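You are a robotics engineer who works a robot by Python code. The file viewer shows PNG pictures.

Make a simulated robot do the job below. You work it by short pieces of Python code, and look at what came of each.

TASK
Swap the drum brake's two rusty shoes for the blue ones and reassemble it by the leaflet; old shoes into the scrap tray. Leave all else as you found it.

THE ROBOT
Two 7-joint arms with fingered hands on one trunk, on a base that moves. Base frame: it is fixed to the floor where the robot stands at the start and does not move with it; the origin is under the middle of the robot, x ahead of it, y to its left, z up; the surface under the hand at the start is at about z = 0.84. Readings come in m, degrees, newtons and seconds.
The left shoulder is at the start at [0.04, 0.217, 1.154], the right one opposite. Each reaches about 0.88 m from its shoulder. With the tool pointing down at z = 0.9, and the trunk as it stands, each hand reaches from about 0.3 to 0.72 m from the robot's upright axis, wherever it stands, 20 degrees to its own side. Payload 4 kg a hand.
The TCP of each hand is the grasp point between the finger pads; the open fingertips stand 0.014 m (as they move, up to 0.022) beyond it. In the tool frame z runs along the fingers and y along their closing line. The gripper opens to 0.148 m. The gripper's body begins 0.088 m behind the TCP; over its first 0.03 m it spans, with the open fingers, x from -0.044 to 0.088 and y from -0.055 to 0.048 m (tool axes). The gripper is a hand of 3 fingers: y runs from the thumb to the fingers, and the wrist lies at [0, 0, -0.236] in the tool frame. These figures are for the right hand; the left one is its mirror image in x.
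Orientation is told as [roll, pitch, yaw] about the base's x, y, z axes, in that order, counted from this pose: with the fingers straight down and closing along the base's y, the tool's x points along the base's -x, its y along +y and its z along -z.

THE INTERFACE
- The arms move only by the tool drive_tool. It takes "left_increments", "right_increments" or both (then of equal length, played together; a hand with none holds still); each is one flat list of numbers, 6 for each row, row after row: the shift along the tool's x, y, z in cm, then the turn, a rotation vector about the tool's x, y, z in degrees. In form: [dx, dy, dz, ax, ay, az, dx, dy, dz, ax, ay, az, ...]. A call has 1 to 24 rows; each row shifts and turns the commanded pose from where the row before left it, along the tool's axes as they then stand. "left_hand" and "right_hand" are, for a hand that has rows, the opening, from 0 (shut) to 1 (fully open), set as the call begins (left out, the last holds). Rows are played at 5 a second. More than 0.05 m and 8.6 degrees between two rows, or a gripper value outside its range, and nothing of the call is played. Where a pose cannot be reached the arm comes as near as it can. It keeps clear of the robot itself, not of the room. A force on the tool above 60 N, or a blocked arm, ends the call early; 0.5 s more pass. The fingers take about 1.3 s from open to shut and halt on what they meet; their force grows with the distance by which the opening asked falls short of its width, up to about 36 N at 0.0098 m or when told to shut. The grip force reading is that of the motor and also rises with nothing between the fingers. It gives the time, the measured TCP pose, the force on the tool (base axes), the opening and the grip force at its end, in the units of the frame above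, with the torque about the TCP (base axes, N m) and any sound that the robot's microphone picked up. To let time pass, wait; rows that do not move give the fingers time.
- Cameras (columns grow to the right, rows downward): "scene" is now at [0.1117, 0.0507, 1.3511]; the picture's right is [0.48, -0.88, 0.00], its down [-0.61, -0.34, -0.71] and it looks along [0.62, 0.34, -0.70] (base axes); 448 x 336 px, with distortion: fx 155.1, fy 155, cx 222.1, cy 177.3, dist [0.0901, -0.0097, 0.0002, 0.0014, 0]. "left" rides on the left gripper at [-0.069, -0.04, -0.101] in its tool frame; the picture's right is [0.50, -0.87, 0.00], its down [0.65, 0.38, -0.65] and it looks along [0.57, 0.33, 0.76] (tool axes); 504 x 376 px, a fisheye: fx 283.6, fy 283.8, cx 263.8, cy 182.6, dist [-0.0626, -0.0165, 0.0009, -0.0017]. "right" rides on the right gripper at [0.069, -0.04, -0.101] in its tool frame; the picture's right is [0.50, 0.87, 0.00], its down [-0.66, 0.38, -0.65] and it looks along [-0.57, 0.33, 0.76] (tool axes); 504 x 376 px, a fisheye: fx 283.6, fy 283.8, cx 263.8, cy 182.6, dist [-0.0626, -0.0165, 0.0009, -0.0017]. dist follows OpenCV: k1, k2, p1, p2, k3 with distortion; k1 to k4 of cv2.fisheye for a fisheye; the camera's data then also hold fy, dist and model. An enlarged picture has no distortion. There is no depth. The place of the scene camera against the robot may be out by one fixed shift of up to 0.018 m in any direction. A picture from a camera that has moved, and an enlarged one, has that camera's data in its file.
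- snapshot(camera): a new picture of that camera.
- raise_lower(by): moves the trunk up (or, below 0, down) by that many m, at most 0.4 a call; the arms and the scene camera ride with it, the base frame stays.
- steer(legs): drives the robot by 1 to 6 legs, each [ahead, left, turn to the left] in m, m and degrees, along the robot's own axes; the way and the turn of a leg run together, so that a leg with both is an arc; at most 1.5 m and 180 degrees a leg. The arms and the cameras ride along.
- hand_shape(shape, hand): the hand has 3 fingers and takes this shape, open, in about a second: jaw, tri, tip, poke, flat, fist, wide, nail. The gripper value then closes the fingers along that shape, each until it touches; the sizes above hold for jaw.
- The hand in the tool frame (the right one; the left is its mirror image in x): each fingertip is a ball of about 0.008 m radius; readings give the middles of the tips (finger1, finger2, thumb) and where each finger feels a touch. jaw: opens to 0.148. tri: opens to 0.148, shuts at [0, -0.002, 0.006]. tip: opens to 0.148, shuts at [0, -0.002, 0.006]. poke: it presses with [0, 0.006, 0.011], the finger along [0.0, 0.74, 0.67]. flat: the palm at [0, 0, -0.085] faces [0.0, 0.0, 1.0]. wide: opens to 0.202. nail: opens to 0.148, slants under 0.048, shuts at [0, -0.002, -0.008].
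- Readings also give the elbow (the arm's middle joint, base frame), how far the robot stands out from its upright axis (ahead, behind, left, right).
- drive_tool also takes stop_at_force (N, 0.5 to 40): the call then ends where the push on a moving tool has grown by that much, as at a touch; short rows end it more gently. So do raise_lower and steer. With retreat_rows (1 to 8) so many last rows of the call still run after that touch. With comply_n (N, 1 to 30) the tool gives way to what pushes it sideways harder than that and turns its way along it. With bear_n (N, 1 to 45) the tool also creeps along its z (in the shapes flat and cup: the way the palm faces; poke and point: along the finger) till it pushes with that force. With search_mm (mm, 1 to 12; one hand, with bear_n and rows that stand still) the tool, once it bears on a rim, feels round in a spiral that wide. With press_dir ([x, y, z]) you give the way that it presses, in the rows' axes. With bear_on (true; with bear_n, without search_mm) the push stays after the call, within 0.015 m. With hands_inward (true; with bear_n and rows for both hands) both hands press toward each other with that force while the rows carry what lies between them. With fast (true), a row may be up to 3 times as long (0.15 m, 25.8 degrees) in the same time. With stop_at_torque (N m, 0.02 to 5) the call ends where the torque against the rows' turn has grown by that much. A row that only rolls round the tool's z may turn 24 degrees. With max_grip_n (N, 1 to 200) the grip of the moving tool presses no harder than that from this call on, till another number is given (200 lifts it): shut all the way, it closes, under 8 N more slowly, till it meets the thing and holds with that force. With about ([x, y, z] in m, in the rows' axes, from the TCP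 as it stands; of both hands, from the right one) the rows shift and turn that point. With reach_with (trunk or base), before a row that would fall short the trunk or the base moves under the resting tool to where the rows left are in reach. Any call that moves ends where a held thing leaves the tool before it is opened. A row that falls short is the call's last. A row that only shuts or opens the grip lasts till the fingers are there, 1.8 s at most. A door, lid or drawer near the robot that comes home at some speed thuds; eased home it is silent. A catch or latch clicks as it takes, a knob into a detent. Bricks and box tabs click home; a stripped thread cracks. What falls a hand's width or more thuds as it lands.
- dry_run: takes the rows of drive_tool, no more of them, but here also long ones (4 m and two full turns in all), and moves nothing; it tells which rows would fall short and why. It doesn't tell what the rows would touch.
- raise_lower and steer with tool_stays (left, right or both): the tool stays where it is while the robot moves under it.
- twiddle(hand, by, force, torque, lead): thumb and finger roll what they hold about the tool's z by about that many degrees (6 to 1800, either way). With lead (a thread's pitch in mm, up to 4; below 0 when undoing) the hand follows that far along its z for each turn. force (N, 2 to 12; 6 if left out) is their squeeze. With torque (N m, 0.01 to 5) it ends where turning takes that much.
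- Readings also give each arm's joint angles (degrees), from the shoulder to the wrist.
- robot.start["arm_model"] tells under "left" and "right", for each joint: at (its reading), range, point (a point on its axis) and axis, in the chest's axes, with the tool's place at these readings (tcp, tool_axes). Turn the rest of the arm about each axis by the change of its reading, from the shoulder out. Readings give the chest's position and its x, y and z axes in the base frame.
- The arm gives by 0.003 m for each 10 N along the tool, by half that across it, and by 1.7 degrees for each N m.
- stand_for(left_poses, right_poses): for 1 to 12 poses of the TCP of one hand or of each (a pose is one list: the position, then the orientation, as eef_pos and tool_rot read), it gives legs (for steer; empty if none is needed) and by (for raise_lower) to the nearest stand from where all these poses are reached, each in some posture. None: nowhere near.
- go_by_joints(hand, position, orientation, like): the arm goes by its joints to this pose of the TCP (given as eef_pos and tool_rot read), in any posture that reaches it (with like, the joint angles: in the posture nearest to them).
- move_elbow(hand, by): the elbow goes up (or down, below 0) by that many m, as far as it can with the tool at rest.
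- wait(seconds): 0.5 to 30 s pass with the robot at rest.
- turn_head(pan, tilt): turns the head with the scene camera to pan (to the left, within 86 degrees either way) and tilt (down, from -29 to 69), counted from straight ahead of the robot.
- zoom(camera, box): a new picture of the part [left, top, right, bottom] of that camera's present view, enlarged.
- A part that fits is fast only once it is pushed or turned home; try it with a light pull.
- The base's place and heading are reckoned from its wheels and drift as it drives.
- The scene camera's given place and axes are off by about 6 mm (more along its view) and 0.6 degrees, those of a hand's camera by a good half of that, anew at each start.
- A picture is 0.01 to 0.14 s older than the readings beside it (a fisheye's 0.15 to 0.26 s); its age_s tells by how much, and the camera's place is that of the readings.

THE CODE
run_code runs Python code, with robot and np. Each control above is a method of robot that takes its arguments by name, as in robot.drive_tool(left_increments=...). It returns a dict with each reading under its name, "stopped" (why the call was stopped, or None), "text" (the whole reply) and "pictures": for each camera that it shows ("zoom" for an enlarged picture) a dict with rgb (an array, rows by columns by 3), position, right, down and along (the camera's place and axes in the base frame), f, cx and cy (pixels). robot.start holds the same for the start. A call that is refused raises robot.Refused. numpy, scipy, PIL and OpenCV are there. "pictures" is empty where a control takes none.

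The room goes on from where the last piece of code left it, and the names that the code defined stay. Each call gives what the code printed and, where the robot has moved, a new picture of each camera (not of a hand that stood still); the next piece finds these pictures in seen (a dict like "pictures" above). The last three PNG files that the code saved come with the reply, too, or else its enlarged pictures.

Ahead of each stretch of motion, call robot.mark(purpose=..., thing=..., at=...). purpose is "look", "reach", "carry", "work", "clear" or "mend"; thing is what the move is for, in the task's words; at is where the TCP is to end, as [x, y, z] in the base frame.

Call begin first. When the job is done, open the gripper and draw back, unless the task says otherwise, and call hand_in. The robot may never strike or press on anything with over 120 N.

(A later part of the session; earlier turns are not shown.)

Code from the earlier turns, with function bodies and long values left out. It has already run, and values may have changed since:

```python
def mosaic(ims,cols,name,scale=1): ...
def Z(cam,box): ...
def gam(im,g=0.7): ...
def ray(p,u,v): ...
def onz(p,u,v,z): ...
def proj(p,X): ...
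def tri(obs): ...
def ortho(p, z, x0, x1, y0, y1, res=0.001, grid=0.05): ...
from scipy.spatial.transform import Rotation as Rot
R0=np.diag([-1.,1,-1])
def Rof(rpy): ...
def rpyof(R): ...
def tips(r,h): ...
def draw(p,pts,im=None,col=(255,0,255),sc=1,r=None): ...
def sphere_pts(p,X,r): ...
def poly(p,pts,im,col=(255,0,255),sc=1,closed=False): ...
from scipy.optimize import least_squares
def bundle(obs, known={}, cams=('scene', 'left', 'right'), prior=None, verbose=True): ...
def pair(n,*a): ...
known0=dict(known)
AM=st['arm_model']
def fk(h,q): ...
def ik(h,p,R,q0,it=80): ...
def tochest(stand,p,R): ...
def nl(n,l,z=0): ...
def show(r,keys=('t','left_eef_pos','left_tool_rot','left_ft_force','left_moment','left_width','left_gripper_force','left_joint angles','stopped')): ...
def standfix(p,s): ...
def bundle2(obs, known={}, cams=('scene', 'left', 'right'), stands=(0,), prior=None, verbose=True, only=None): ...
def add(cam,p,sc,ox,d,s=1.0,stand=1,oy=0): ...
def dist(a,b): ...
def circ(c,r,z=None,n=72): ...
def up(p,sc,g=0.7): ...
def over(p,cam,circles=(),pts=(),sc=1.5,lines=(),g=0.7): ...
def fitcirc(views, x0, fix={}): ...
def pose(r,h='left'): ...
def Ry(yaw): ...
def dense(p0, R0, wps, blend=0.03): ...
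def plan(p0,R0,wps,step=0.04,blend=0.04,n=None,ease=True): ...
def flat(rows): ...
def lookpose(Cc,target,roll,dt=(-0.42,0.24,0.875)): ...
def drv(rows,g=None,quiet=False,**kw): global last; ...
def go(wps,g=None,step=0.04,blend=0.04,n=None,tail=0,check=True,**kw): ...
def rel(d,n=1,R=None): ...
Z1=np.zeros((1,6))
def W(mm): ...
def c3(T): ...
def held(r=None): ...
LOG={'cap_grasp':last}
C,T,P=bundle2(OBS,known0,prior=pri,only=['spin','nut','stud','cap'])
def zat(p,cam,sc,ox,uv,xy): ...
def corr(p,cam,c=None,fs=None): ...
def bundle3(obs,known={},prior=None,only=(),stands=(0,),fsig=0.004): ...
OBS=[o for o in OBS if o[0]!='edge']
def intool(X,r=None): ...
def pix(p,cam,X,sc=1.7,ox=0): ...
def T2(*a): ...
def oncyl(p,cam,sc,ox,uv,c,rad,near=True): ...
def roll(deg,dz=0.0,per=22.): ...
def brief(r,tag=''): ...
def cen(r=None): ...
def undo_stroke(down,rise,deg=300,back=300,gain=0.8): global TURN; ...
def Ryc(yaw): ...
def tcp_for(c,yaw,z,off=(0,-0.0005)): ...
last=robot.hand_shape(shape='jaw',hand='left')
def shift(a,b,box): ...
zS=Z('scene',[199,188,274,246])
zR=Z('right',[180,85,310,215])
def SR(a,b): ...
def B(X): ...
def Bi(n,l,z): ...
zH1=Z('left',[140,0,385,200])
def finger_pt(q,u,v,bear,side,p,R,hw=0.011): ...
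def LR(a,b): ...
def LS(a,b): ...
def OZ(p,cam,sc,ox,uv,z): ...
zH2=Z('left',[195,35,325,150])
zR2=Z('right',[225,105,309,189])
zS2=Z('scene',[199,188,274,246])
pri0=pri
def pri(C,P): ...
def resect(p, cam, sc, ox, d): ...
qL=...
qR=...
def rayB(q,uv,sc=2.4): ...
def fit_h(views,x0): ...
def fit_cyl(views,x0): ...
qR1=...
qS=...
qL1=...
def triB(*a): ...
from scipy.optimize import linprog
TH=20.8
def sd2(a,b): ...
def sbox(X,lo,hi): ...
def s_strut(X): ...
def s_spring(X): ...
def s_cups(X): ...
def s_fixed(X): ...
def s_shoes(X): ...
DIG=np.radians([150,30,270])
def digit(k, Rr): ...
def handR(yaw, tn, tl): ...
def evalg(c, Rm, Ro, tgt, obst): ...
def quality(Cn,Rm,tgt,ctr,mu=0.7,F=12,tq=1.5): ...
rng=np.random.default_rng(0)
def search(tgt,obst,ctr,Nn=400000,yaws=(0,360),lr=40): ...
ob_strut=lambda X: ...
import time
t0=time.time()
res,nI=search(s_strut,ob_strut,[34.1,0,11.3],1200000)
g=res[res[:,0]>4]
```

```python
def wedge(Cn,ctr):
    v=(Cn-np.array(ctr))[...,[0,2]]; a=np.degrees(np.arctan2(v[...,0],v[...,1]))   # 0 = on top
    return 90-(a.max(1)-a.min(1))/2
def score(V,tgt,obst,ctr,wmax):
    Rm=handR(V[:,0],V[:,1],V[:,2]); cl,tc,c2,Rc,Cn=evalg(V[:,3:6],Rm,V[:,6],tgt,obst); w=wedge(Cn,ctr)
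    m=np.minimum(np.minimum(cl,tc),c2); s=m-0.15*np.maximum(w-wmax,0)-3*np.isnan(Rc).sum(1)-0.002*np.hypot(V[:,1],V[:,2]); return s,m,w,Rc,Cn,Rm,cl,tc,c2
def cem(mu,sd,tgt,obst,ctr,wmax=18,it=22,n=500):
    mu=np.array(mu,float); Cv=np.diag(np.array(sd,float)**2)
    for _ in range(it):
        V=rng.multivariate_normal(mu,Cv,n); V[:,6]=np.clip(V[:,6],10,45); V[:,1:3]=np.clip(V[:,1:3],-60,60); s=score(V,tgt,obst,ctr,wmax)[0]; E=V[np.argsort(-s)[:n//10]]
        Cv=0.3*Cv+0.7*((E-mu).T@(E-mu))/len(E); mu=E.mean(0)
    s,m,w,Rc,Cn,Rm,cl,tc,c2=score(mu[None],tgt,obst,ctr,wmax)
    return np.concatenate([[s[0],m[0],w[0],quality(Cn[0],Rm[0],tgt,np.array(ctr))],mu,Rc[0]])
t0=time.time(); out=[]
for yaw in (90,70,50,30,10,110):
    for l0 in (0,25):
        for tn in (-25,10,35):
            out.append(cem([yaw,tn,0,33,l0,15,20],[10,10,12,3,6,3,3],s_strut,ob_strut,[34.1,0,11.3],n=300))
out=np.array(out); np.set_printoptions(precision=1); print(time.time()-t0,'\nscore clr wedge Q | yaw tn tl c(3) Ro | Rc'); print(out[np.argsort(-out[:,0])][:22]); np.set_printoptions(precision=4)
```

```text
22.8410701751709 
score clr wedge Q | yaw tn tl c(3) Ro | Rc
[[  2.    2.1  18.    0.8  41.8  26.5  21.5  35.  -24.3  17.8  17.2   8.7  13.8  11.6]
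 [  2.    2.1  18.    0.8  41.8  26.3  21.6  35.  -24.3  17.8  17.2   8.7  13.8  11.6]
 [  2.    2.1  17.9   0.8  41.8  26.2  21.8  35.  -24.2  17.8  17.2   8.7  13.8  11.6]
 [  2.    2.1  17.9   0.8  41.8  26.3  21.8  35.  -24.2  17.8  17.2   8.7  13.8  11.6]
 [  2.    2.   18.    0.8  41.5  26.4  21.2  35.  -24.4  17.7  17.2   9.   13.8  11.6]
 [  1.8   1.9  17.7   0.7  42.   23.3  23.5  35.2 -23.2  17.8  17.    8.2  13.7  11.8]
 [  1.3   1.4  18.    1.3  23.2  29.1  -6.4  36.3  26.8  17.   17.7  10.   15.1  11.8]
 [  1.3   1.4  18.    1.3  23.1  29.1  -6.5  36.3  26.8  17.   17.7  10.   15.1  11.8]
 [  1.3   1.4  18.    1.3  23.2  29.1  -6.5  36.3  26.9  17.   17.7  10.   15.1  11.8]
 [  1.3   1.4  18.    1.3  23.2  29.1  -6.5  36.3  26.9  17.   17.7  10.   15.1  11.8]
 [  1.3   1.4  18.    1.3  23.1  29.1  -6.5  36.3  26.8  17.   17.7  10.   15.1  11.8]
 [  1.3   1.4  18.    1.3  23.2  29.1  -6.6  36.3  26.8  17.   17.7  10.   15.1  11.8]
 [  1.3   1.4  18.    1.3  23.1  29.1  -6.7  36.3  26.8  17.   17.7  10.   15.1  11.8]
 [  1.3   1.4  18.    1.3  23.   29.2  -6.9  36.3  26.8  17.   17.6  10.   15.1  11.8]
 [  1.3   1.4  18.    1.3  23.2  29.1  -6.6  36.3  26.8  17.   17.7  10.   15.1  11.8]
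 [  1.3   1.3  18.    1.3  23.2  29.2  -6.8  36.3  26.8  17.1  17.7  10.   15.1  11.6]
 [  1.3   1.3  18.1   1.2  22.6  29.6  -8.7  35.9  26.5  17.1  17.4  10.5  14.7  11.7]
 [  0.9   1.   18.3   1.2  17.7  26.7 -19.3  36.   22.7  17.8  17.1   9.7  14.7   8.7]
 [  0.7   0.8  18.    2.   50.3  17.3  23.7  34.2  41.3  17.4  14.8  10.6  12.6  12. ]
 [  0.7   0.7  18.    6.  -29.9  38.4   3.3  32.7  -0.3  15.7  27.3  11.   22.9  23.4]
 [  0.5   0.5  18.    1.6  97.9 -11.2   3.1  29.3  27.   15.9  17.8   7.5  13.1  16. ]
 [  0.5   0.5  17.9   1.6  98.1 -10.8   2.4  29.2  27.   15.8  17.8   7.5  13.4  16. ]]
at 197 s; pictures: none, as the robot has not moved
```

```python
np.set_printoptions(precision=1)
def detail(v,tgt,obst,ctr):
    s,m,w,Rc,Cn,Rm,cl,tc,c2=score(np.array([v],float),tgt,obst,ctr,30); p=np.array(v[3:6])-6*Rm[0][:,2]
    print('wedge %.0f Q %.1f/%.1f open %.1f tgt %.1f closing %.1f'%(w[0],quality(Cn[0],Rm[0],tgt,np.array(ctr)),quality(Cn[0],Rm[0],tgt,np.array(ctr),mu=1.0),cl[0],tc[0],c2[0]),'Rc',Rc[0],'tcp',p)
    for k in (0,2):
        for nm,r_ in (('open',v[6]),('shut',Rc[0][k])):
            pts,rad=digit(k,r_); X=p+pts@Rm[0].T; print('   digit',k,nm,X[0],obst(X)-rad)
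    top=(np.array([0,0,85.])-p)@Rm[0]; print('   spindle top in tool',top)
for wm in (18,24,30):
    o=cem([-90,36,0,32.7,0,15.7,27],[.01,5,.01,2,.01,2,2],s_strut,ob_strut,[34.1,0,11.3],wmax=wm); print(o); detail(o[4:11],s_strut,ob_strut,[34.1,0,11.3])
for wm in (18,24):
    o=cem([90,36,0,32.7,0,15.7,27],[.01,5,.01,2,.01,2,2],s_strut,ob_strut,[34.1,0,11.3],wmax=wm); print(o); detail(o[4:11],s_strut,ob_strut,[34.1,0,11.3])
ob_spring=lambda X:np.minimum.reduce([s_fixed(X),s_shoes(X),s_cups(X)])
for wm in (12,20):
    o=cem([-90,-15,0,-38,0,15,25],[.01,8,.01,2,.01,2,2],s_spring,ob_spring,[-39.8,0,10.2],wmax=wm); print(o); detail(o[4:11],s_spring,ob_spring,[-39.8,0,10.2])
np.set_printoptions(precision=4)
```

```text
[-17.8 -17.7  18.2   2.7 -90.   39.3  -0.   30.    0.   12.5  23.7  23.7  23.7  10.3]
wedge 18 Q 2.7/4.9 open -17.5 tgt -1.9 closing -17.7 Rc [23.7 23.7 10.3] tcp [26.2  0.  17.2]
   digit 0 open [ 39.1 -20.5  20. ] [ 4.1  7.7 13.5 20.  26.9 28.5 27.9 22.8 19.6]
   digit 0 shut [ 39.1 -20.5  20. ] [ 4.1  7.7 13.5 20.  26.9 28.5 27.9 22.8 19.6]
   digit 2 open [11.6 -0.  -2.5] [-17.1 -16.4 -17.5 -12.5  -7.6  -6.7 -11.8   5.4  21.3]
   digit 2 shut [22. -0.  6.] [ -6.7  -8.6 -12.8 -17.7  -7.   -1.6  -8.    5.4  21. ]
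   spindle top in tool [ -0.   22.7 -69.1]
[-17.2 -17.1  23.8   0.6 -90.   41.4  -0.   29.4  -0.   13.3  22.1  22.1  22.1  10.4]
wedge 24 Q 0.6/3.2 open -17.1 tgt -2.0 closing -17.1 Rc [22.1 22.1 10.4] tcp [25.5 -0.  17.8]
   digit 0 open [ 37.7 -19.1  20.6] [ 5.4  9.  14.5 20.8 26.2 26.6 26.3 21.8 19.8]
   digit 0 shut [ 37.7 -19.1  20.6] [ 5.4  9.  14.5 20.8 26.2 26.6 26.3 21.8 19.8]
   digit 2 open [12.9 -0.  -1.3] [-15.8 -15.5 -17.1 -13.2  -8.   -6.6 -13.4   3.9  19.8]
   digit 2 shut [21.6 -0.   6.4] [ -7.1  -8.4 -13.3 -17.1  -7.5  -2.5  -9.6   3.7  19.5]
   spindle top in tool [ -0.   25.3 -67.2]
[-17.2 -17.1  28.9  -0.  -90.   39.8  -0.   27.7  -0.   11.1  19.2  19.2  19.2   7.8]
wedge 29 Q -0.0/-0.0 open -17.1 tgt -6.0 closing -17.1 Rc [19.2 19.2  7.8] tcp [23.9 -0.  15.7]
   digit 0 open [ 35.1 -16.6  17.2] [ 6.3  9.2 13.5 19.  24.  24.9 25.1 20.7 19.3]
   digit 0 shut [ 35.1 -16.6  17.2] [ 6.3  9.2 13.5 19.  24.  24.9 25.1 20.7 19.3]
   digit 2 open [13.  -0.  -1.2] [-15.7 -15.4 -17.1 -13.1  -8.   -6.7 -13.4   4.   20. ]
   digit 2 shut [21.7 -0.   6.1] [ -7.   -8.7 -13.3 -17.   -7.7  -2.7  -9.9   3.7  19.6]
   spindle top in tool [ -0.   26.1 -68.5]
[ 0.1  0.2 10.6 16.5 90.  43.1 -0.  32.7 -0.  13.  24.2 21.7 21.7 12.9]
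wedge 11 Q 16.5/24.5 open 0.2 tgt 0.2 closing 0.3 Rc [21.7 21.7 12.9] tcp [28.6 -0.  17.3]
   digit 0 open [23.8 21.   4.7] [ 3.   1.4  1.6  2.8  0.2  0.2  4.5 20.9 29.8]
   digit 0 shut [24.7 18.8  5.6] [ 2.4  0.4  0.4  2.8  1.7  0.9  4.5 20.8 29.7]
   digit 2 open [50.3 -0.  29.5] [ 1.   7.3 14.9 22.4 21.6 20.3 19.1  8.   4.4]
   digit 2 shut [42.1 -0.  21.8] [ 1.2  5.9 12.6 16.6 16.9 16.7 16.1  5.6  2.2]
   spindle top in tool [  0.  -25.3 -68.9]
[ 0.5  0.5 24.   3.1 90.  36.   0.  32.   0.  15.8 25.  21.5 21.5 11.4]
wedge 24 Q 3.1/13.1 open 0.5 tgt 0.5 closing 0.5 Rc [21.5 21.5 11.4] tcp [28.5  0.  20.7]
   digit 0 open [21.9 21.7  8.5] [ 2.1  1.6  3.6  2.9  0.5  4.1  9.9 27.2 29.1]
   digit 0 shut [23.3 18.7  9.5] [ 1.2  0.5  2.3  5.7  2.5  4.8  9.9 27.2 28.5]
   digit 2 open [52.3  0.  30.5] [ 1.2  7.5 15.  22.5 27.5 27.5 27.4 17.9 13.4]
   digit 2 shut [41.3  0.  22.5] [ 2.2  6.4 12.6 19.2 21.  22.2 23.1 14.4 10.8]
   spindle top in tool [ -0.  -14.7 -68.8]
[  1.8   1.9  12.9   9.2 -90.  -23.    0.  -35.9   0.   11.8  26.1  20.   20.   15.9]
wedge 13 Q 9.2/14.4 open 1.9 tgt 1.9 closing 1.9 Rc [20.  20.  15.9] tcp [-33.6   0.   17.3]
   digit 0 open [-23.9 -22.6   6.7] [ 4.2  3.7  5.8  3.7  1.9  6.7 13.1 23.5 21.1]
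   digit 0 shut [-26.7 -17.3   7.9] [ 3.2  2.   3.7  7.3  5.4  7.8 12.9 21.6 20. ]
   digit 2 open [-60.   0.  22.] [ 5.7 12.  19.6 27.1 37.5 44.5 45.4 38.1 30.6]
   digit 2 shut [-50.5   0.   18. ] [ 1.9  8.3 16.  23.7 34.  39.7 41.4 35.5 28.9]
   spindle top in tool [  0.    4.4 -75.4]
[  2.7   2.8  20.    5.4 -90.  -20.2  -0.  -35.7  -0.   13.5  27.4  19.5  19.5  15. ]
wedge 20 Q 5.4/9.8 open 2.8 tgt 2.8 closing 2.8 Rc [19.5 19.5 15. ] tcp [-33.6  -0.   19.1]
   digit 0 open [-22.8 -23.8   8.7] [ 4.2  4.7  7.8  2.8  3.7  9.9 16.8 23.4 21.3]
   digit 0 shut [-26.5 -16.9  10.1] [ 2.9  2.8  5.3  9.2  7.6 10.9 16.4 20.9 20. ]
   digit 2 open [-61.4  -0.   23. ] [ 6.7 12.9 20.5 28.  38.2 46.6 48.8 42.  35.1]
   digit 2 shut [-49.7  -0.   18.6] [ 2.8  8.9 16.5 24.2 34.3 41.4 43.7 38.6 32.9]
   spindle top in tool [ -0.    8.7 -73.5]
at 197 s; pictures: none, as the robot has not moved
```

```python
def RB(yaw,tn,tl=0): return Rot.from_euler('z',TH,degrees=True).as_matrix()@handR(yaw,tn,tl)
def poseB(c,yaw,tn,tl=0,dz=0):
    R=RB(yaw,tn,tl); return Bi(c[0]/1000,c[1]/1000,0.9+c[2]/1000+dz)-0.006*R[:,2],R
np.set_printoptions(precision=1); detail([90,40,0,32.6,0,14.2,24.6],s_strut,ob_strut,[34.1,0,11.3]); np.set_printoptions(precision=4)
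cS=[32.6,0,14.2]
p,R=pose(last)
def dry(wps,start=None):
    p,R=start or pose(last); rows=[]
    for q,Q in wps:
        rows.append(np.concatenate([R.T@(np.array(q)-p)*100,np.degrees(Rot.from_matrix(R.T@Q).as_rotvec())])); p,R=np.array(q),Q
    return robot.dry_run(left_increments=flat(rows))['text'].split('\nleft fingertips')[0]
print('strut',dry([poseB(cS,90,40,dz=0.06),poseB(cS,90,40,dz=0.03),poseB(cS,90,40)]))
for k in ('p00','p01','p02','p03'): print(k,np.round(B(P[k])*1000,1))
hf=B((P['p00']+P['p01'])/2)*1000; hn=B((P['p02']+P['p03'])/2)*1000
print('holder far',dry([poseB([hf[0],hf[1],20],90,40),poseB([hf[0],hf[1],-35],90,40)]))
print('spring',dry([poseB([-36,0,100],0,-10),poseB([-36,0,100],-90,-22),poseB([-36,0,12],-90,-22)]))
print('holder near',dry([poseB([hn[0],hn[1],20],90,22),poseB([hn[0],hn[1],-35],90,22)]))
```

```text
wedge 15 Q 12.7/19.5 open -0.0 tgt 0.0 closing 0.2 Rc [22.5 22.5 12.2] tcp [28.7 -0.  18.8]
   digit 0 open [23.2 21.3  6.3] [ 2.8  1.4  2.3  3.3 -0.   1.3  6.4 23.5 30.9]
   digit 0 shut [24.  19.5  7. ] [ 2.2  0.6  1.4  4.2  1.2  1.9  6.4 23.5 30.6]
   digit 2 open [51.4  0.  30. ] [ 1.   7.3 14.9 22.4 24.4 23.6 22.9 12.5  8.2]
   digit 2 shut [41.9  0.  22. ] [ 1.4  5.9 12.4 17.9 18.9 19.3 19.4  9.6  5.8]
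   spindle top in tool [ -0.  -20.5 -69.2]
strut left hand would fall short: row 1, 2, 3 (row 1: joint 1, 2 at its end (1 is at the shoulder); short by 0.015 m and 19.0 degrees; another posture of the arm reaches the last pose; with reach_with the robot looks for a place from which the rows are in reach)
p00 [291.7  87.6 853.3]
p01 [291.7 -10.1 853.3]
p02 [247.6  81.9 853.3]
p03 [247.9  -3.7 853.3]
holder far left hand would fall short: row 2 (row 2: joint 1, 2 at its end (1 is at the shoulder); short by 0.026 m and 0.0 degrees; another posture of the arm reaches the last pose; with reach_with the robot looks for a place from which the rows are in reach)
spring every row is in reach
holder near every row is in reach
at 197 s; pictures: scene
```

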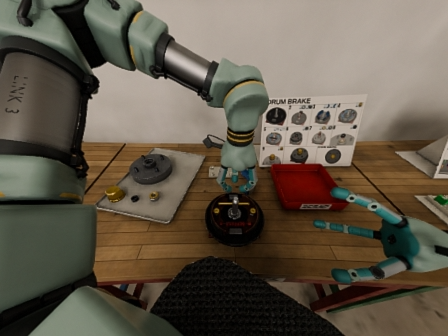

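```python
def chest(r=None):
    r=r or last; return np.array(r['chest position']),np.array(r['chest axes']).T
cp,cA=chest(); q=last['left_joint angles']; t,Rt,pts,axs=fk('left',q); print(q,cp+cA@t,last['left_eef_pos'],cp+cA@pts[3],last['left_elbow'])
def manifold(pw,Rw,seeds=60):
    pc=cA.T@(pw-cp); Rc=cA.T@Rw; out=[]; rg=np.array(AM['left']['range'])
    for _ in range(seeds):
        q0=np.array([rng.uniform(-60,100),rng.uniform(20,140),rng.uniform(-100,100),120,rng.uniform(-150,-30),rng.uniform(30,140),60]); q,e=ik('left',pc,Rc,q0,60)
        if e<5e-4 and q[5]>0: out.append(np.concatenate([q,cp+cA@fk('left',q)[2][3]]))
    out=np.array(out); return out[np.argsort(out[:,-1])] if len(out) else out
np.set_printoptions(precision=2)
for nm,ps in [('now',pose(last)),('strut',poseB(cS,90,40)),('holder',poseB([hf[0],hf[1],-35],90,40))]:
    m=manifold(*ps,40); print(nm); print(m[::max(1,len(m)//9)])
np.set_printoptions(precision=4)
```

```text
[-51.0, 146.4, 56.3, 118.5, -87.9, 80.5, 76.1] [0.4194 0.3676 1.0115] [0.424, 0.369, 1.0093] [0.339  0.6178 1.34  ] [0.3415, 0.6211, 1.3386]
now
[[  81.98   35.21  -60.14  117.58 -149.27  154.39   45.22    0.39    0.62    1.12]
 [  83.07   35.71  -61.69  117.58 -145.98  151.02   47.95    0.39    0.62    1.13]
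 [  85.94   36.85  -65.73  117.58 -138.94  143.6    53.5     0.39    0.63    1.14]
 [  86.29   36.98  -66.21  117.58 -138.22  142.81   54.05    0.39    0.63    1.14]
 [  87.47   37.38  -67.85  117.6  -135.82  140.2    55.84    0.39    0.63    1.15]
 [  88.06   37.56  -68.67  117.58 -134.73  138.98   56.63    0.39    0.63    1.15]
 [  89.83   38.07  -71.11  117.58 -131.64  135.49   58.82    0.39    0.63    1.16]
 [  93.21   38.87  -75.72  117.58 -126.44  129.45   62.27    0.39    0.64    1.18]
 [  99.51   39.73  -84.21  117.59 -118.4   119.64   66.99    0.38    0.64    1.21]
 [ 113.87   38.98 -103.48  117.58 -103.4   100.25   73.16    0.36    0.64    1.27]
 [ -63.    141.69   72.28  117.55 -100.3    96.19   73.9     0.36    0.64    1.28]
 [ -59.49  142.71   67.42  117.56  -96.71   91.54   74.55    0.35    0.63    1.3 ]
 [ -57.27  143.51   64.32  117.55  -94.39   88.58   74.82    0.35    0.63    1.31]]
strut
[]
holder
[[  48.51   36.63  -44.78  101.53  161.    118.88   25.04    0.33    0.64    0.97]
 [  90.56   44.09 -110.23  101.54 -161.     86.76   75.19    0.37    0.67    1.15]
 [  90.57   44.09 -110.24  101.54 -161.     86.75   75.2     0.37    0.67    1.15]
 [  90.57   44.09 -110.24  101.54 -161.     86.75   75.2     0.37    0.67    1.15]
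 [  90.59   44.08 -110.27  101.54 -161.     86.74   75.22    0.37    0.67    1.15]
 [  90.59   44.08 -110.28  101.54 -161.     86.73   75.23    0.37    0.67    1.15]
 [  90.59   44.08 -110.28  101.54 -161.     86.73   75.23    0.37    0.67    1.15]
 [  91.83   43.74 -112.19  101.54 -160.18   85.64   76.56    0.37    0.67    1.15]]
at 197 s; pictures: none, as the robot has not moved
```

```python
def manifold(pw,Rw,seeds=60,dz=0,shift=(0,0,0)):
    pc=cA.T@(pw-cp-[0,0,dz]-np.array(shift)); Rc=cA.T@Rw; out=[]; rg=np.array(AM['left']['range'])
    for _ in range(seeds):
        q0=rng.uniform(rg[:,0]*0.8,rg[:,1]*0.8); q0[3]=120; q,e=ik('left',pc,Rc,q0,70)
        if e<5e-4: out.append(np.concatenate([q,cp+[0,0,dz]+cA@fk('left',q)[2][3],[np.min(np.minimum(q-rg[:,0],rg[:,1]-q))]]))
    out=np.array(out); return out[np.argsort(-out[:,-1])] if len(out) else out
np.set_printoptions(precision=2); t0=time.time()
for dz in (0,-0.1,0.1,-0.2):
  for nm,ps in [('strut',poseB(cS,90,40)),('holder',poseB([hf[0],hf[1],-35],90,40))]:
    m=manifold(*ps,60,dz); print(nm,dz); print(m[::max(1,len(m)//6)][:7])
np.set_printoptions(precision=4); print(time.time()-t0)
```

```text
strut 0
[]
holder 0
[[  53.04   39.74  -52.79  101.52   63.7  -115.3   -70.81    0.33    0.65    0.99   42.48]
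 [  76.34   45.78  -88.89  101.53   68.56  -98.04  -59.57    0.36    0.68    1.09   42.47]
 [  41.66   29.16  -30.64  101.52   55.87 -124.32  -82.89    0.32    0.61    0.93   39.68]
 [  99.52   40.65 -124.52  101.53   69.5   -78.13  -50.3     0.38    0.65    1.18   22.48]
 [  45.32   33.7   -38.62  101.53  155.97  121.45   18.81    0.32    0.63    0.95    8.03]
 [  90.61   44.08 -110.31  101.54 -161.     86.71   75.25    0.37    0.67    1.15    3.  ]
 [ 110.12   32.32 -144.    101.53   68.16  -63.95  -43.61    0.39    0.61    1.24    3.  ]]
strut -0.1
[]
holder -0.1
[[  70.89   43.64  -62.02  104.45   82.57 -123.78  -62.      0.36    0.67    0.97   39.55]
 [  46.92   -3.13    8.66  104.44   31.93 -142.4  -118.62    0.34    0.42    0.82   19.87]
 [  46.41    8.31   -3.52  104.45  106.38  152.21  -42.94    0.35    0.49    0.82   11.79]
 [  46.57   10.46   -5.83  104.45  108.23  153.26  -40.85    0.35    0.5     0.83   10.74]
 [  92.58   46.91  -94.17  104.46 -161.    103.09   56.63    0.36    0.68    1.06    3.  ]
 [  92.58   46.91  -94.17  104.46 -161.    103.09   56.63    0.36    0.68    1.06    3.  ]]
strut 0.1
[[   3.79  -10.53  -23.3   135.3    12.83 -138.87 -101.03    0.1     0.39    0.9     8.7 ]
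 [   5.18   -7.52  -25.61  135.31   18.5  -144.18  -93.65    0.11    0.41    0.9     8.69]
 [   0.87  -18.11  -17.81  135.31   91.32  126.98  -27.04    0.08    0.35    0.91    4.89]
 [   9.33    0.05  -31.97  135.31   75.14  161.    -32.74    0.14    0.45    0.9     3.  ]
 [  69.72   26.36 -104.32  135.33  104.85 -161.     26.12    0.39    0.57    1.13    3.  ]
 [  69.72   26.36 -104.32  135.33  104.85 -161.     26.12    0.39    0.57    1.13    3.  ]]
holder 0.1
[[  34.24   28.45  -34.43   92.97   39.76 -103.    -89.85    0.28    0.6     0.99   51.03]
 [  59.35   41.92  -80.07   92.99   52.99  -90.57  -64.72    0.34    0.66    1.11   51.01]
 [  32.97   26.72  -31.3    92.98   38.24 -103.43  -92.28    0.28    0.6     0.99   49.72]
 [  26.53    2.07    2.61   92.99  133.9    99.62   -8.12    0.25    0.46    0.94   25.07]
 [  27.38   -4.88   11.28   92.99  130.25   95.89  -15.13    0.25    0.42    0.94   18.12]
 [  29.5   -12.15   20.94   92.98    0.95  -90.85 -148.31    0.25    0.38    0.95   10.85]
 [  96.32   29.3  -144.     93.   -155.78   60.77  110.82    0.41    0.59    1.26    3.  ]]
strut -0.2
[[ 141.3    24.32 -112.31  135.94 -118.62  104.06   98.19    0.3     0.57    1.21    8.06]
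 [ 121.3    27.79  -89.36  135.94 -142.57  140.07   77.94    0.36    0.58    1.13    8.06]
 [ 120.09   27.78  -87.98  135.95 -144.73  142.74   75.95    0.37    0.58    1.12    8.05]
 [ 115.31   27.41  -82.54  135.95  157.21 -155.48   18.61    0.38    0.57    1.1     6.79]
 [ 114.7    27.34  -81.84  135.95  158.95 -157.52   20.43    0.38    0.57    1.1     5.05]
 [ 167.      4.31 -143.99  135.94  -92.86   54.09  110.73    0.17    0.47    1.3     3.  ]
 [ 114.05   27.25  -81.1   135.95  161.   -159.9    22.59    0.38    0.57    1.09    3.  ]]
holder -0.2
[[ 103.69   45.94  -91.96  101.78   97.25 -111.    -61.44    0.36    0.68    1.02   42.22]
 [ 106.33   45.82  -95.87  101.79 -151.98  108.07   49.03    0.36    0.68    1.03   12.02]
 [  63.88  -14.82   22.73  101.77   79.86  143.68  -70.16    0.38    0.35    0.82    8.18]
 [  65.31  -17.8    26.73  101.76    5.42 -137.76 -144.22    0.37    0.33    0.83    5.2 ]
 [  70.97   34.3   -39.48  101.78  141.87  161.    -13.42    0.39    0.62    0.87    3.  ]
 [  70.97   34.3   -39.48  101.78  104.93 -161.    -50.35    0.39    0.62    0.87    3.  ]
 [  98.28   45.81  -83.94  101.79 -161.    117.07   40.81    0.36    0.68    1.      3.  ]]
14.05585503578186
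at 197 s; pictures: none, as the robot has not moved
```

```python
def dry(wps,h='left',start=None):
    p,R=start or pose(last,h); rows=[]
    for q,Q in wps:
        rows.append(np.concatenate([R.T@(np.array(q)-p)*100,np.degrees(Rot.from_matrix(R.T@Q).as_rotvec())])); p,R=np.array(q),Q
    return robot.dry_run(**{h+'_increments':flat(rows)})['text']
pr,Rr=pose(last,'right'); print(pr,last['right_joint angles'],np.degrees(Rot.from_matrix(Rr.T@poseB(cS,90,40)[1]).magnitude()))
def track(h,wps,q=None):
    q=q or last[h+'_joint angles']; p,R=pose(last,h); t,X,sl=dense(p,R,wps,0.01)
    for i in list(range(0,600,20))+[599]:
        q,e=ik(h,cA.T@(X[i]-cp),cA.T@sl(t[i]).as_matrix(),q)
    return np.round(q),round(e,4),cp+cA@fk(h,q)[2][3]
print(track('right',[poseB(cS,90,40,dz=0.1),poseB(cS,90,40)]))
print(dry([poseB([32.6,-130,14.2],90,40,dz=0.1)],'right'))
print(dry([poseB([32.6,-130,14.2],90,40,dz=0.1),poseB(cS,90,40,dz=0.1),poseB(cS,90,40)],'right'))
```

```text
[0.3514 0.141  1.032 ] [59.4, 57.5, -64.4, 115.9, -48.0, 59.5, 171.9] 148.824029251346
(array([167., -20., 144., 141.,  -3., -87.,  61.]), np.float64(0.6529), array([0.1156, 0.1375, 1.4862]))
right hand would fall short: row 1 (row 1: joint 4, 7 at its end (1 is at the shoulder); short by 0.073 m and 72.0 degrees; another posture of the arm reaches the last pose; with reach_with the robot looks for a place from which the rows are in reach)
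right fingertips at the last pose, as now bent (base frame): [[0.463, 0.169, 0.988], [0.412, 0.301, 0.988], [0.525, 0.269, 1.067]]
right hand would fall short: row 1, 2, 3 (row 1: joint 4, 7 at its end (1 is at the shoulder); short by 0.073 m and 72.0 degrees; another posture of the arm reaches the last pose; with reach_with the robot looks for a place from which the rows are in reach)
right fingertips at the last pose, as now bent (base frame): [[0.416, 0.29, 0.888], [0.366, 0.423, 0.887], [0.479, 0.39, 0.967]]
at 197 s; pictures: scene
```

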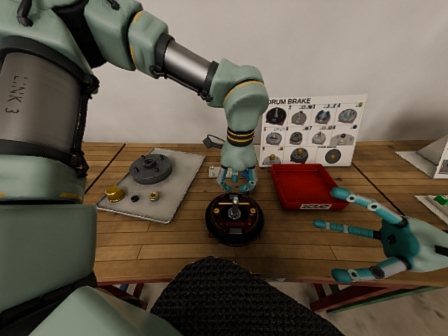

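```python
mid=(np.array([0.40,0.12,1.06]),Rot.from_rotvec(np.radians(25)*np.array([np.sin(np.radians(60)),-np.cos(np.radians(60)),0])).as_matrix()@Ry(10))
print(mid[1][:,2],np.degrees(Rot.from_matrix(Rr.T@mid[1]).magnitude()),np.degrees(Rot.from_matrix(mid[1].T@poseB(cS,90,40)[1]).magnitude()))
print(track('right',[mid]))
print(track('right',[mid,poseB(cS,90,40,dz=0.1)]))
print(track('right',[mid,poseB(cS,90,40,dz=0.1),poseB(cS,90,40)]))
print(dry([mid,poseB([32.6,-170,14.2],90,40,dz=0.1)],'right'))
print(dry([mid,poseB([32.6,-170,14.2],90,40,dz=0.1),poseB(cS,90,40,dz=0.1),poseB(cS,90,40)],'right'))
```

```text
[ 0.2113  0.366  -0.9063] 111.14955417755608 108.35146603705837
(array([ 105.,   43.,  -85.,  122., -103.,   87.,  128.]), np.float64(0.0002), array([ 0.241 , -0.2193,  1.2286]))
(array([ 120.,   -6., -106.,  118., -136.,   77.,   85.]), np.float64(0.0), array([0.3206, 0.0679, 1.3261]))
(array([ 110.,  -11., -117.,  118., -152.,   78.,   95.]), np.float64(0.0), array([0.3464, 0.0942, 1.2584]))
every row is in reach
right fingertips at the last pose, as now bent (base frame): [[0.477, 0.131, 0.988], [0.426, 0.264, 0.988], [0.54, 0.231, 1.067]]
every row is in reach
right fingertips at the last pose, as now bent (base frame): [[0.416, 0.29, 0.888], [0.366, 0.423, 0.887], [0.479, 0.39, 0.967]]
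at 197 s; pictures: scene
```

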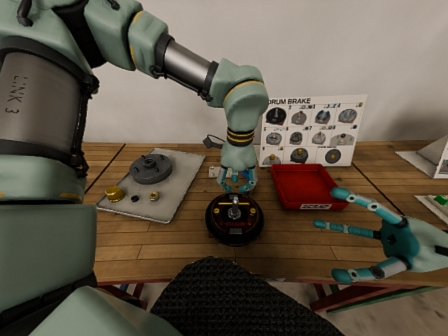

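```python
cP=[-35.9,0,12.0]
robot.mark(purpose='reach',thing='return spring',at=[float(v) for v in poseB(cP,-90,-23)[0]])
p,R=pose(last)
rows=np.vstack([roll(-120,per=20)])
R1=Ry(110.8-120); 
rows2=plan(p,R@Rot.from_rotvec([0,0,np.radians(120)]).as_matrix(),[poseB(cP,-90,-23,dz=0.097),poseB(cP,-90,-23,dz=0.022)],step=0.045,blend=0.015)
rows=np.vstack([rows,rows2]); print(len(rows)); d=robot.dry_run(left_increments=flat(rows))['text']; print(d)
if 'every row' in d:
    drv(rows,g=W(35),quiet=True); brief(last); print(last['left_fingertips'],np.round(np.array([B(t) for t in tips(last,'left')])*1000-[0,0,900],1))
    z1=Z('right',[180,85,310,215]); z2=Z('left',[150,30,380,260])
    mosaic([up(z1,1.7,0.5),up(z2,1.7,0.5)],2,'b.png')
```

```text
17
every row is in reach
left fingertips at the last pose, as now bent (base frame): [[0.372, 0.33, 0.929], [0.36, 0.365, 0.928], [0.338, 0.337, 0.941]]
 t 201.0 [0.3596, 0.3459, 0.9381] [-23.1, 0.0, -69.0] F [0.4, -0.7, 0.1] M [0.04, 0.03, -0.02] w 0.0371 g 0.0 q7 -109.0  
[[-0.0219, 0.0127, 0.0063], [0.0229, 0.0131, 0.0052], [0.0006, -0.0262, 0.0055]] [[-23.6 -20.6  27.3]
 [-23.   24.2  28.2]
 [-59.2   1.7  43.3]]
at 201 s; pictures: scene, left, b.png
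```

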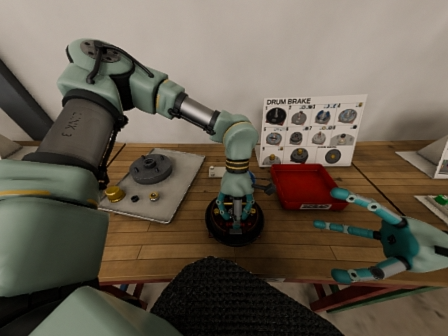

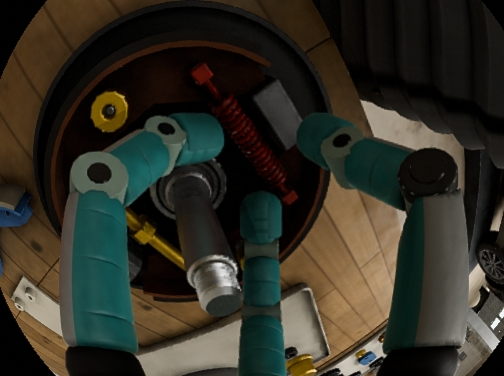

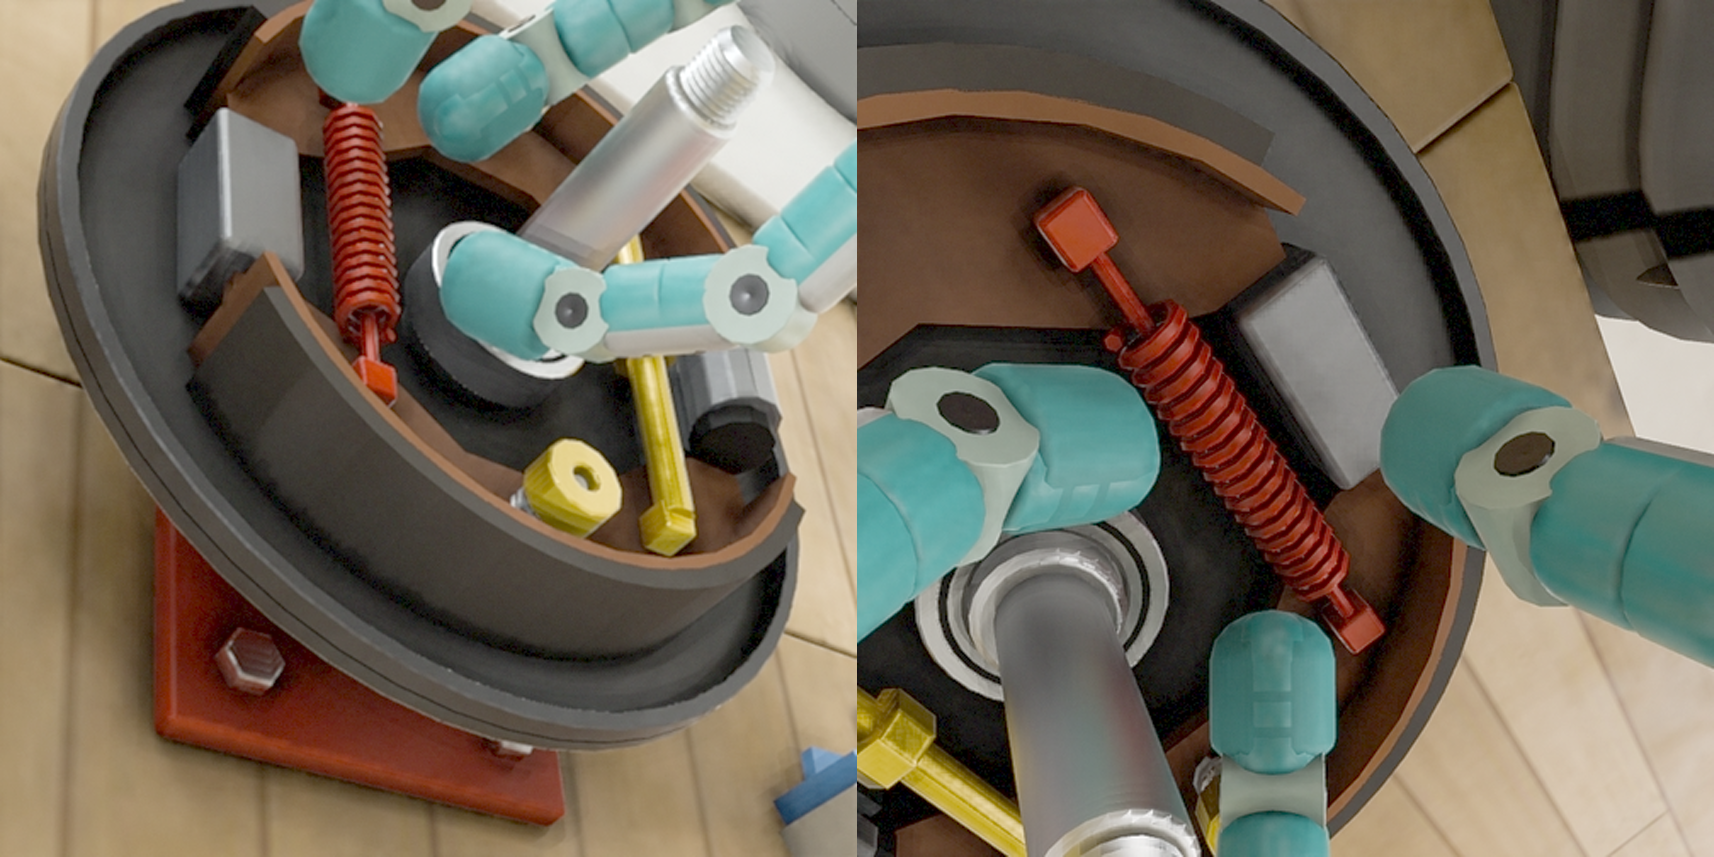

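```python
print(pix(z2,'left',[P['sprR'],P['sprL'],P['webR1']],ox=857),'seen (1077,229) (1360,627) (917,325)',z2['f']*1.7)
def tipsB(h='left',r=None): return np.round(np.array([B(t) for t in tips(r or last,h)])*1000-[0,0,900],1)
def touchB(h='left',r=None):
    r=r or last; p,R=pose(r,h); T=r.get(h+'_touch')
    return [None if t is None else np.round(B(p+R@np.array(t))*1000-[0,0,900],1).tolist() for t in T] if T else None
tp,tR=poseB(cP,-90,-23); p,R=pose(last); d=tp-p
r=drv(np.vstack([rel([d[0],d[1],-0.004]),rel([0,0,d[2]+0.004],4)]),stop_at_force=5,quiet=True); brief(r); print(tipsB())
```

```text
[[1067.5  240. ]
 [1357.1  639. ]
 [ 911.1  341.1]] seen (1077,229) (1360,627) (917,325) 849.32
 t 202.5 [0.3592, 0.3433, 0.919] [-23.0, 0.1, -69.0] F [-0.2, -0.1, 0.8] M [-0.01, 0.01, -0.06] w 0.0371 g 0.1 q7 -108.8  
[[-24.9 -22.9   8.2]
 [-24.2  21.9   9.1]
 [-60.5  -0.6  24.2]]
at 202 s; pictures: scene, left
```

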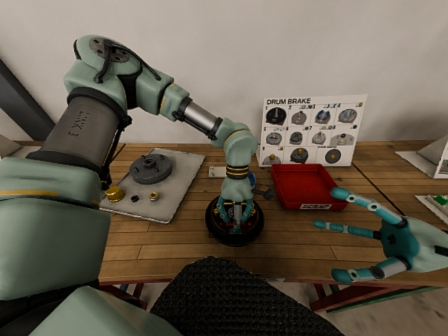

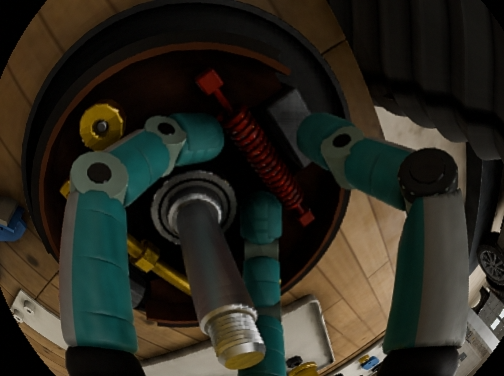

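```python
add('left',z2,1.7,857,{'sprR':(1077,229),'sprL':(1360,627),'webR1':(917,325),'rimRnearI':(1298,214),'rimRnearO':(1305,203)},1.2)
z3=Z('left',[70,50,340,376]); z1=Z('right',[180,85,310,215])
mosaic([up(z1,1.7,0.5),over(z3,'left',sc=2,pts=[P[k] for k in ('sprR','sprL','webR1','cupR','spin')],g=0.5)],2,'b.png')
```

```text
at 202 s; pictures: none, as the robot has not moved
```

View /workdir/runs/start0/b.png

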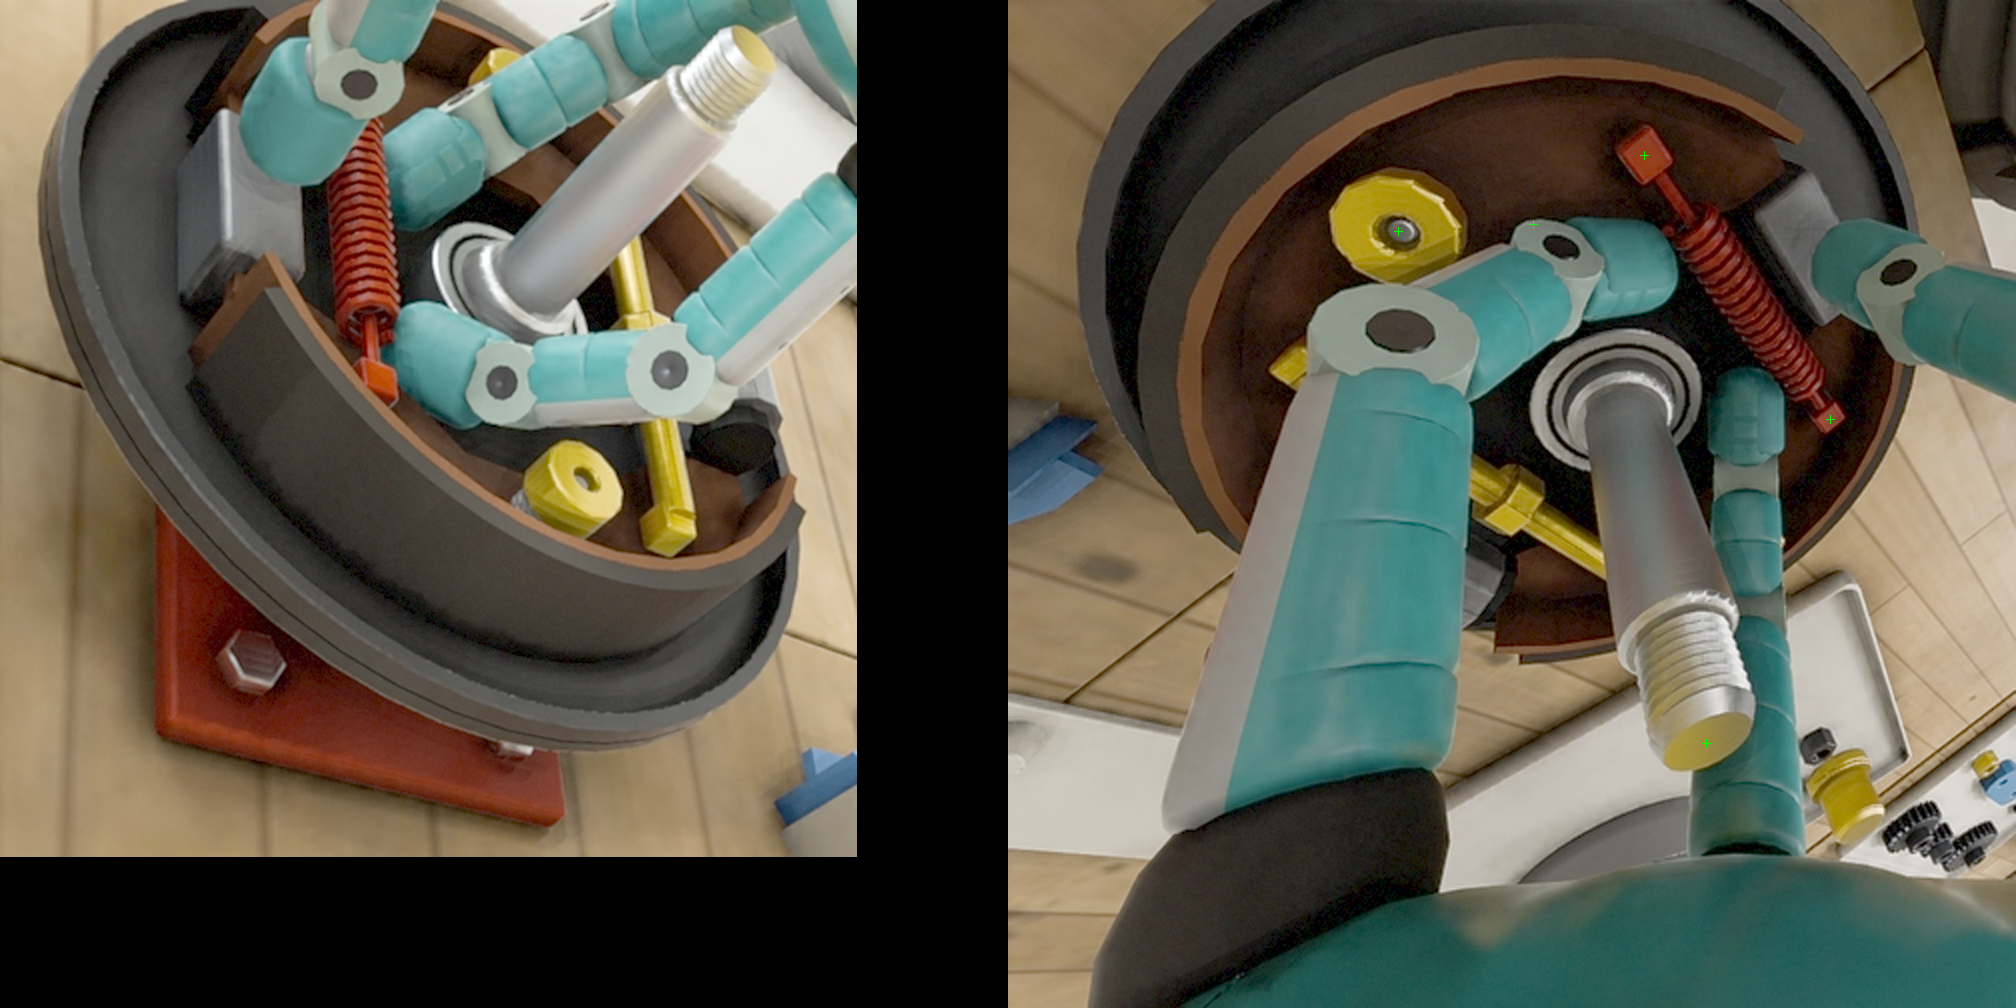

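```python
OBS=[o for o in OBS if o[2] is not z2]
add('left',z3,2,1008,{'sprR':(1646,155),'sprL':(1830,417),'cupR':(1396,232),'spin':(1708,740)},1.0)
drv(rel([0.0005,0.0002,-0.0015]),quiet=True)
r=drv(np.vstack([Z1,Z1]),g=0,max_grip_n=20,quiet=True); brief(r); print(tipsB(),touchB()); LOG['spring_grasp']=last
time.sleep(0.3); zsg=Z('left',[170,50,350,240]); z1=Z('right',[180,85,310,215])
mosaic([up(z1,1.5,0.5),up(zsg,1.5,0.5)],2,'b1.png')
```

```text
t 204.7 [0.3604, 0.3444, 0.9159] [-23.0, 0.0, -69.0] F [0.11, 0.12, 0.04] M [-0.05, -0.01, -0.01] w 0.0142 g 13.4 q7 -108.9  
[[-26.3 -15.2   7.5]
 [-30.    7.6   6.7]
 [-53.5  -0.7  17.1]] [None, [-35.8, 6.1, 10.9], [-49.4, -0.8, 12.7]]
at 205 s; pictures: scene, left, b1.png
```

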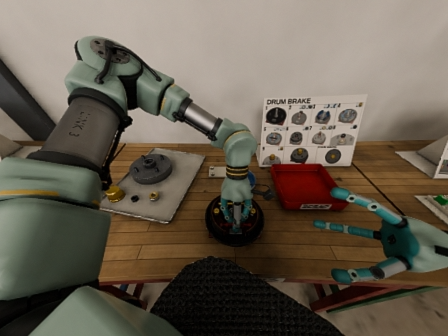

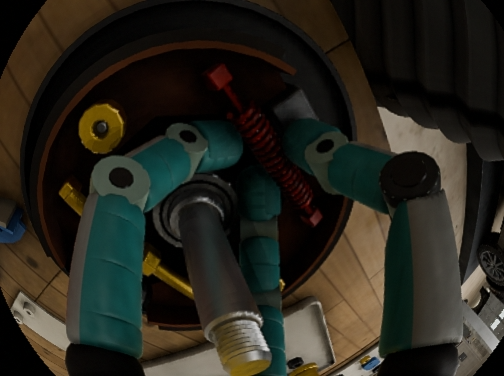

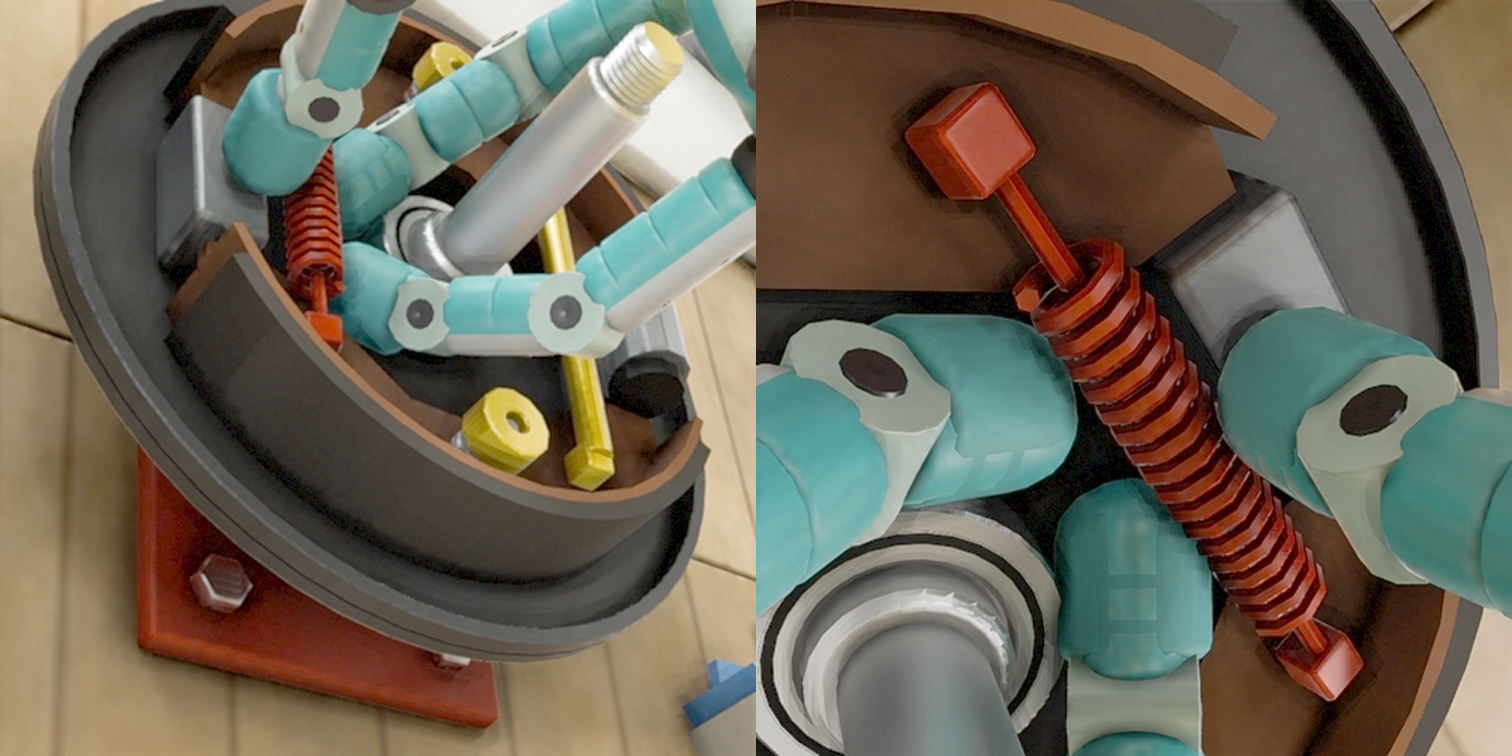

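```python
r=drv(np.vstack([Z1,Z1,Z1,Z1]),g=0,max_grip_n=25,quiet=True); brief(r); print(tipsB(),touchB(),r['left_fingertips'])
```

```text
t 205.6 [0.3571, 0.3446, 0.9151] [-23.1, 0.1, -69.0] F [-2.13, -0.1, -0.08] M [-0.01, 0.06, -0.02] w 0.015 g 24.6 q7 -108.9  
[[-32.1  -6.4  11.7]
 [-33.4   3.9  10. ]
 [-53.2   1.4  17.2]] [None, [-35.0, 2.0, 9.9], [-50.1, 0.9, 14.6]] [[-0.0073, 0.0046, 0.0017], [0.003, 0.0041, 0.0038], [0.0006, -0.0169, 0.0049]]
at 206 s; pictures: scene
```

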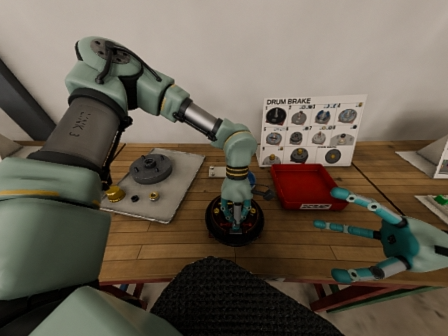

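```python
time.sleep(0.3); zsg2=Z('left',[170,50,350,240]); z1=Z('right',[180,85,264,169])
mosaic([up(z1,1.7,0.5),up(zsg2,1.7,0.5)],2,'b2.png'); print(last['text'])
```

```text
t: 205.6
left_eef_pos: [0.3571, 0.3446, 0.9151]
left_tool_rot: [-23.1, 0.1, -69.0]
left_ft_force: [-2.3, -0.1, 0.4]
left_mean force: [-2.13, -0.1, -0.08]
left_moment: [-0.01, 0.06, -0.02]
left_width: 0.015
left_gripper_force: 24.6
left_shape: jaw
left_fingertips: [[-0.0073, 0.0046, 0.0017], [0.003, 0.0041, 0.0038], [0.0006, -0.0169, 0.0049]]
left_touch: [-, [0.0011, 0.0027, 0.0045], [0.0, -0.0131, 0.0061]]
left_joint angles: [-66.4, 146.0, 53.8, 116.9, -74.1, 69.3, -108.9]
left_elbow: [0.3796, 0.6189, 1.2635]
right_eef_pos: [0.3512, 0.1409, 1.0316]
right_tool_rot: [39.7, 77.7, -45.0]
right_ft_force: [-0.2, -0.9, -0.1]
right_mean force: [0.31, 0.03, -0.25]
right_moment: [0.01, -0.01, 0.0]
right_width: 0.1479
right_gripper_force: 0.1
right_shape: jaw
right_fingertips: [[0.0706, 0.041, 0.0059], [-0.0714, 0.0404, 0.0064], [0.0001, -0.0817, 0.006]]
right_joint angles: [59.4, 57.5, -64.4, 115.9, -48.0, 59.5, 171.9]
right_elbow: [0.1566, -0.2705, 1.0491]
left joints allow a turn about the tool's z of: [60.0, -280.0]
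trunk travel left (down, up): [-0.322, 0.183]
robot x, y, heading: [-0.0083, 0.2657, -7.9]
stands out: [0.491, 0.276, 0.476, 0.586]
chest position: [-0.006, 0.267, 1.1508]
chest axes: [[0.9905, -0.1373, -0.0038], [0.1373, 0.9905, 0.0006], [0.0036, -0.0011, 1.0]]
head pan, tilt: [29.0, 44.4]
at 206 s; pictures: b2.png
```

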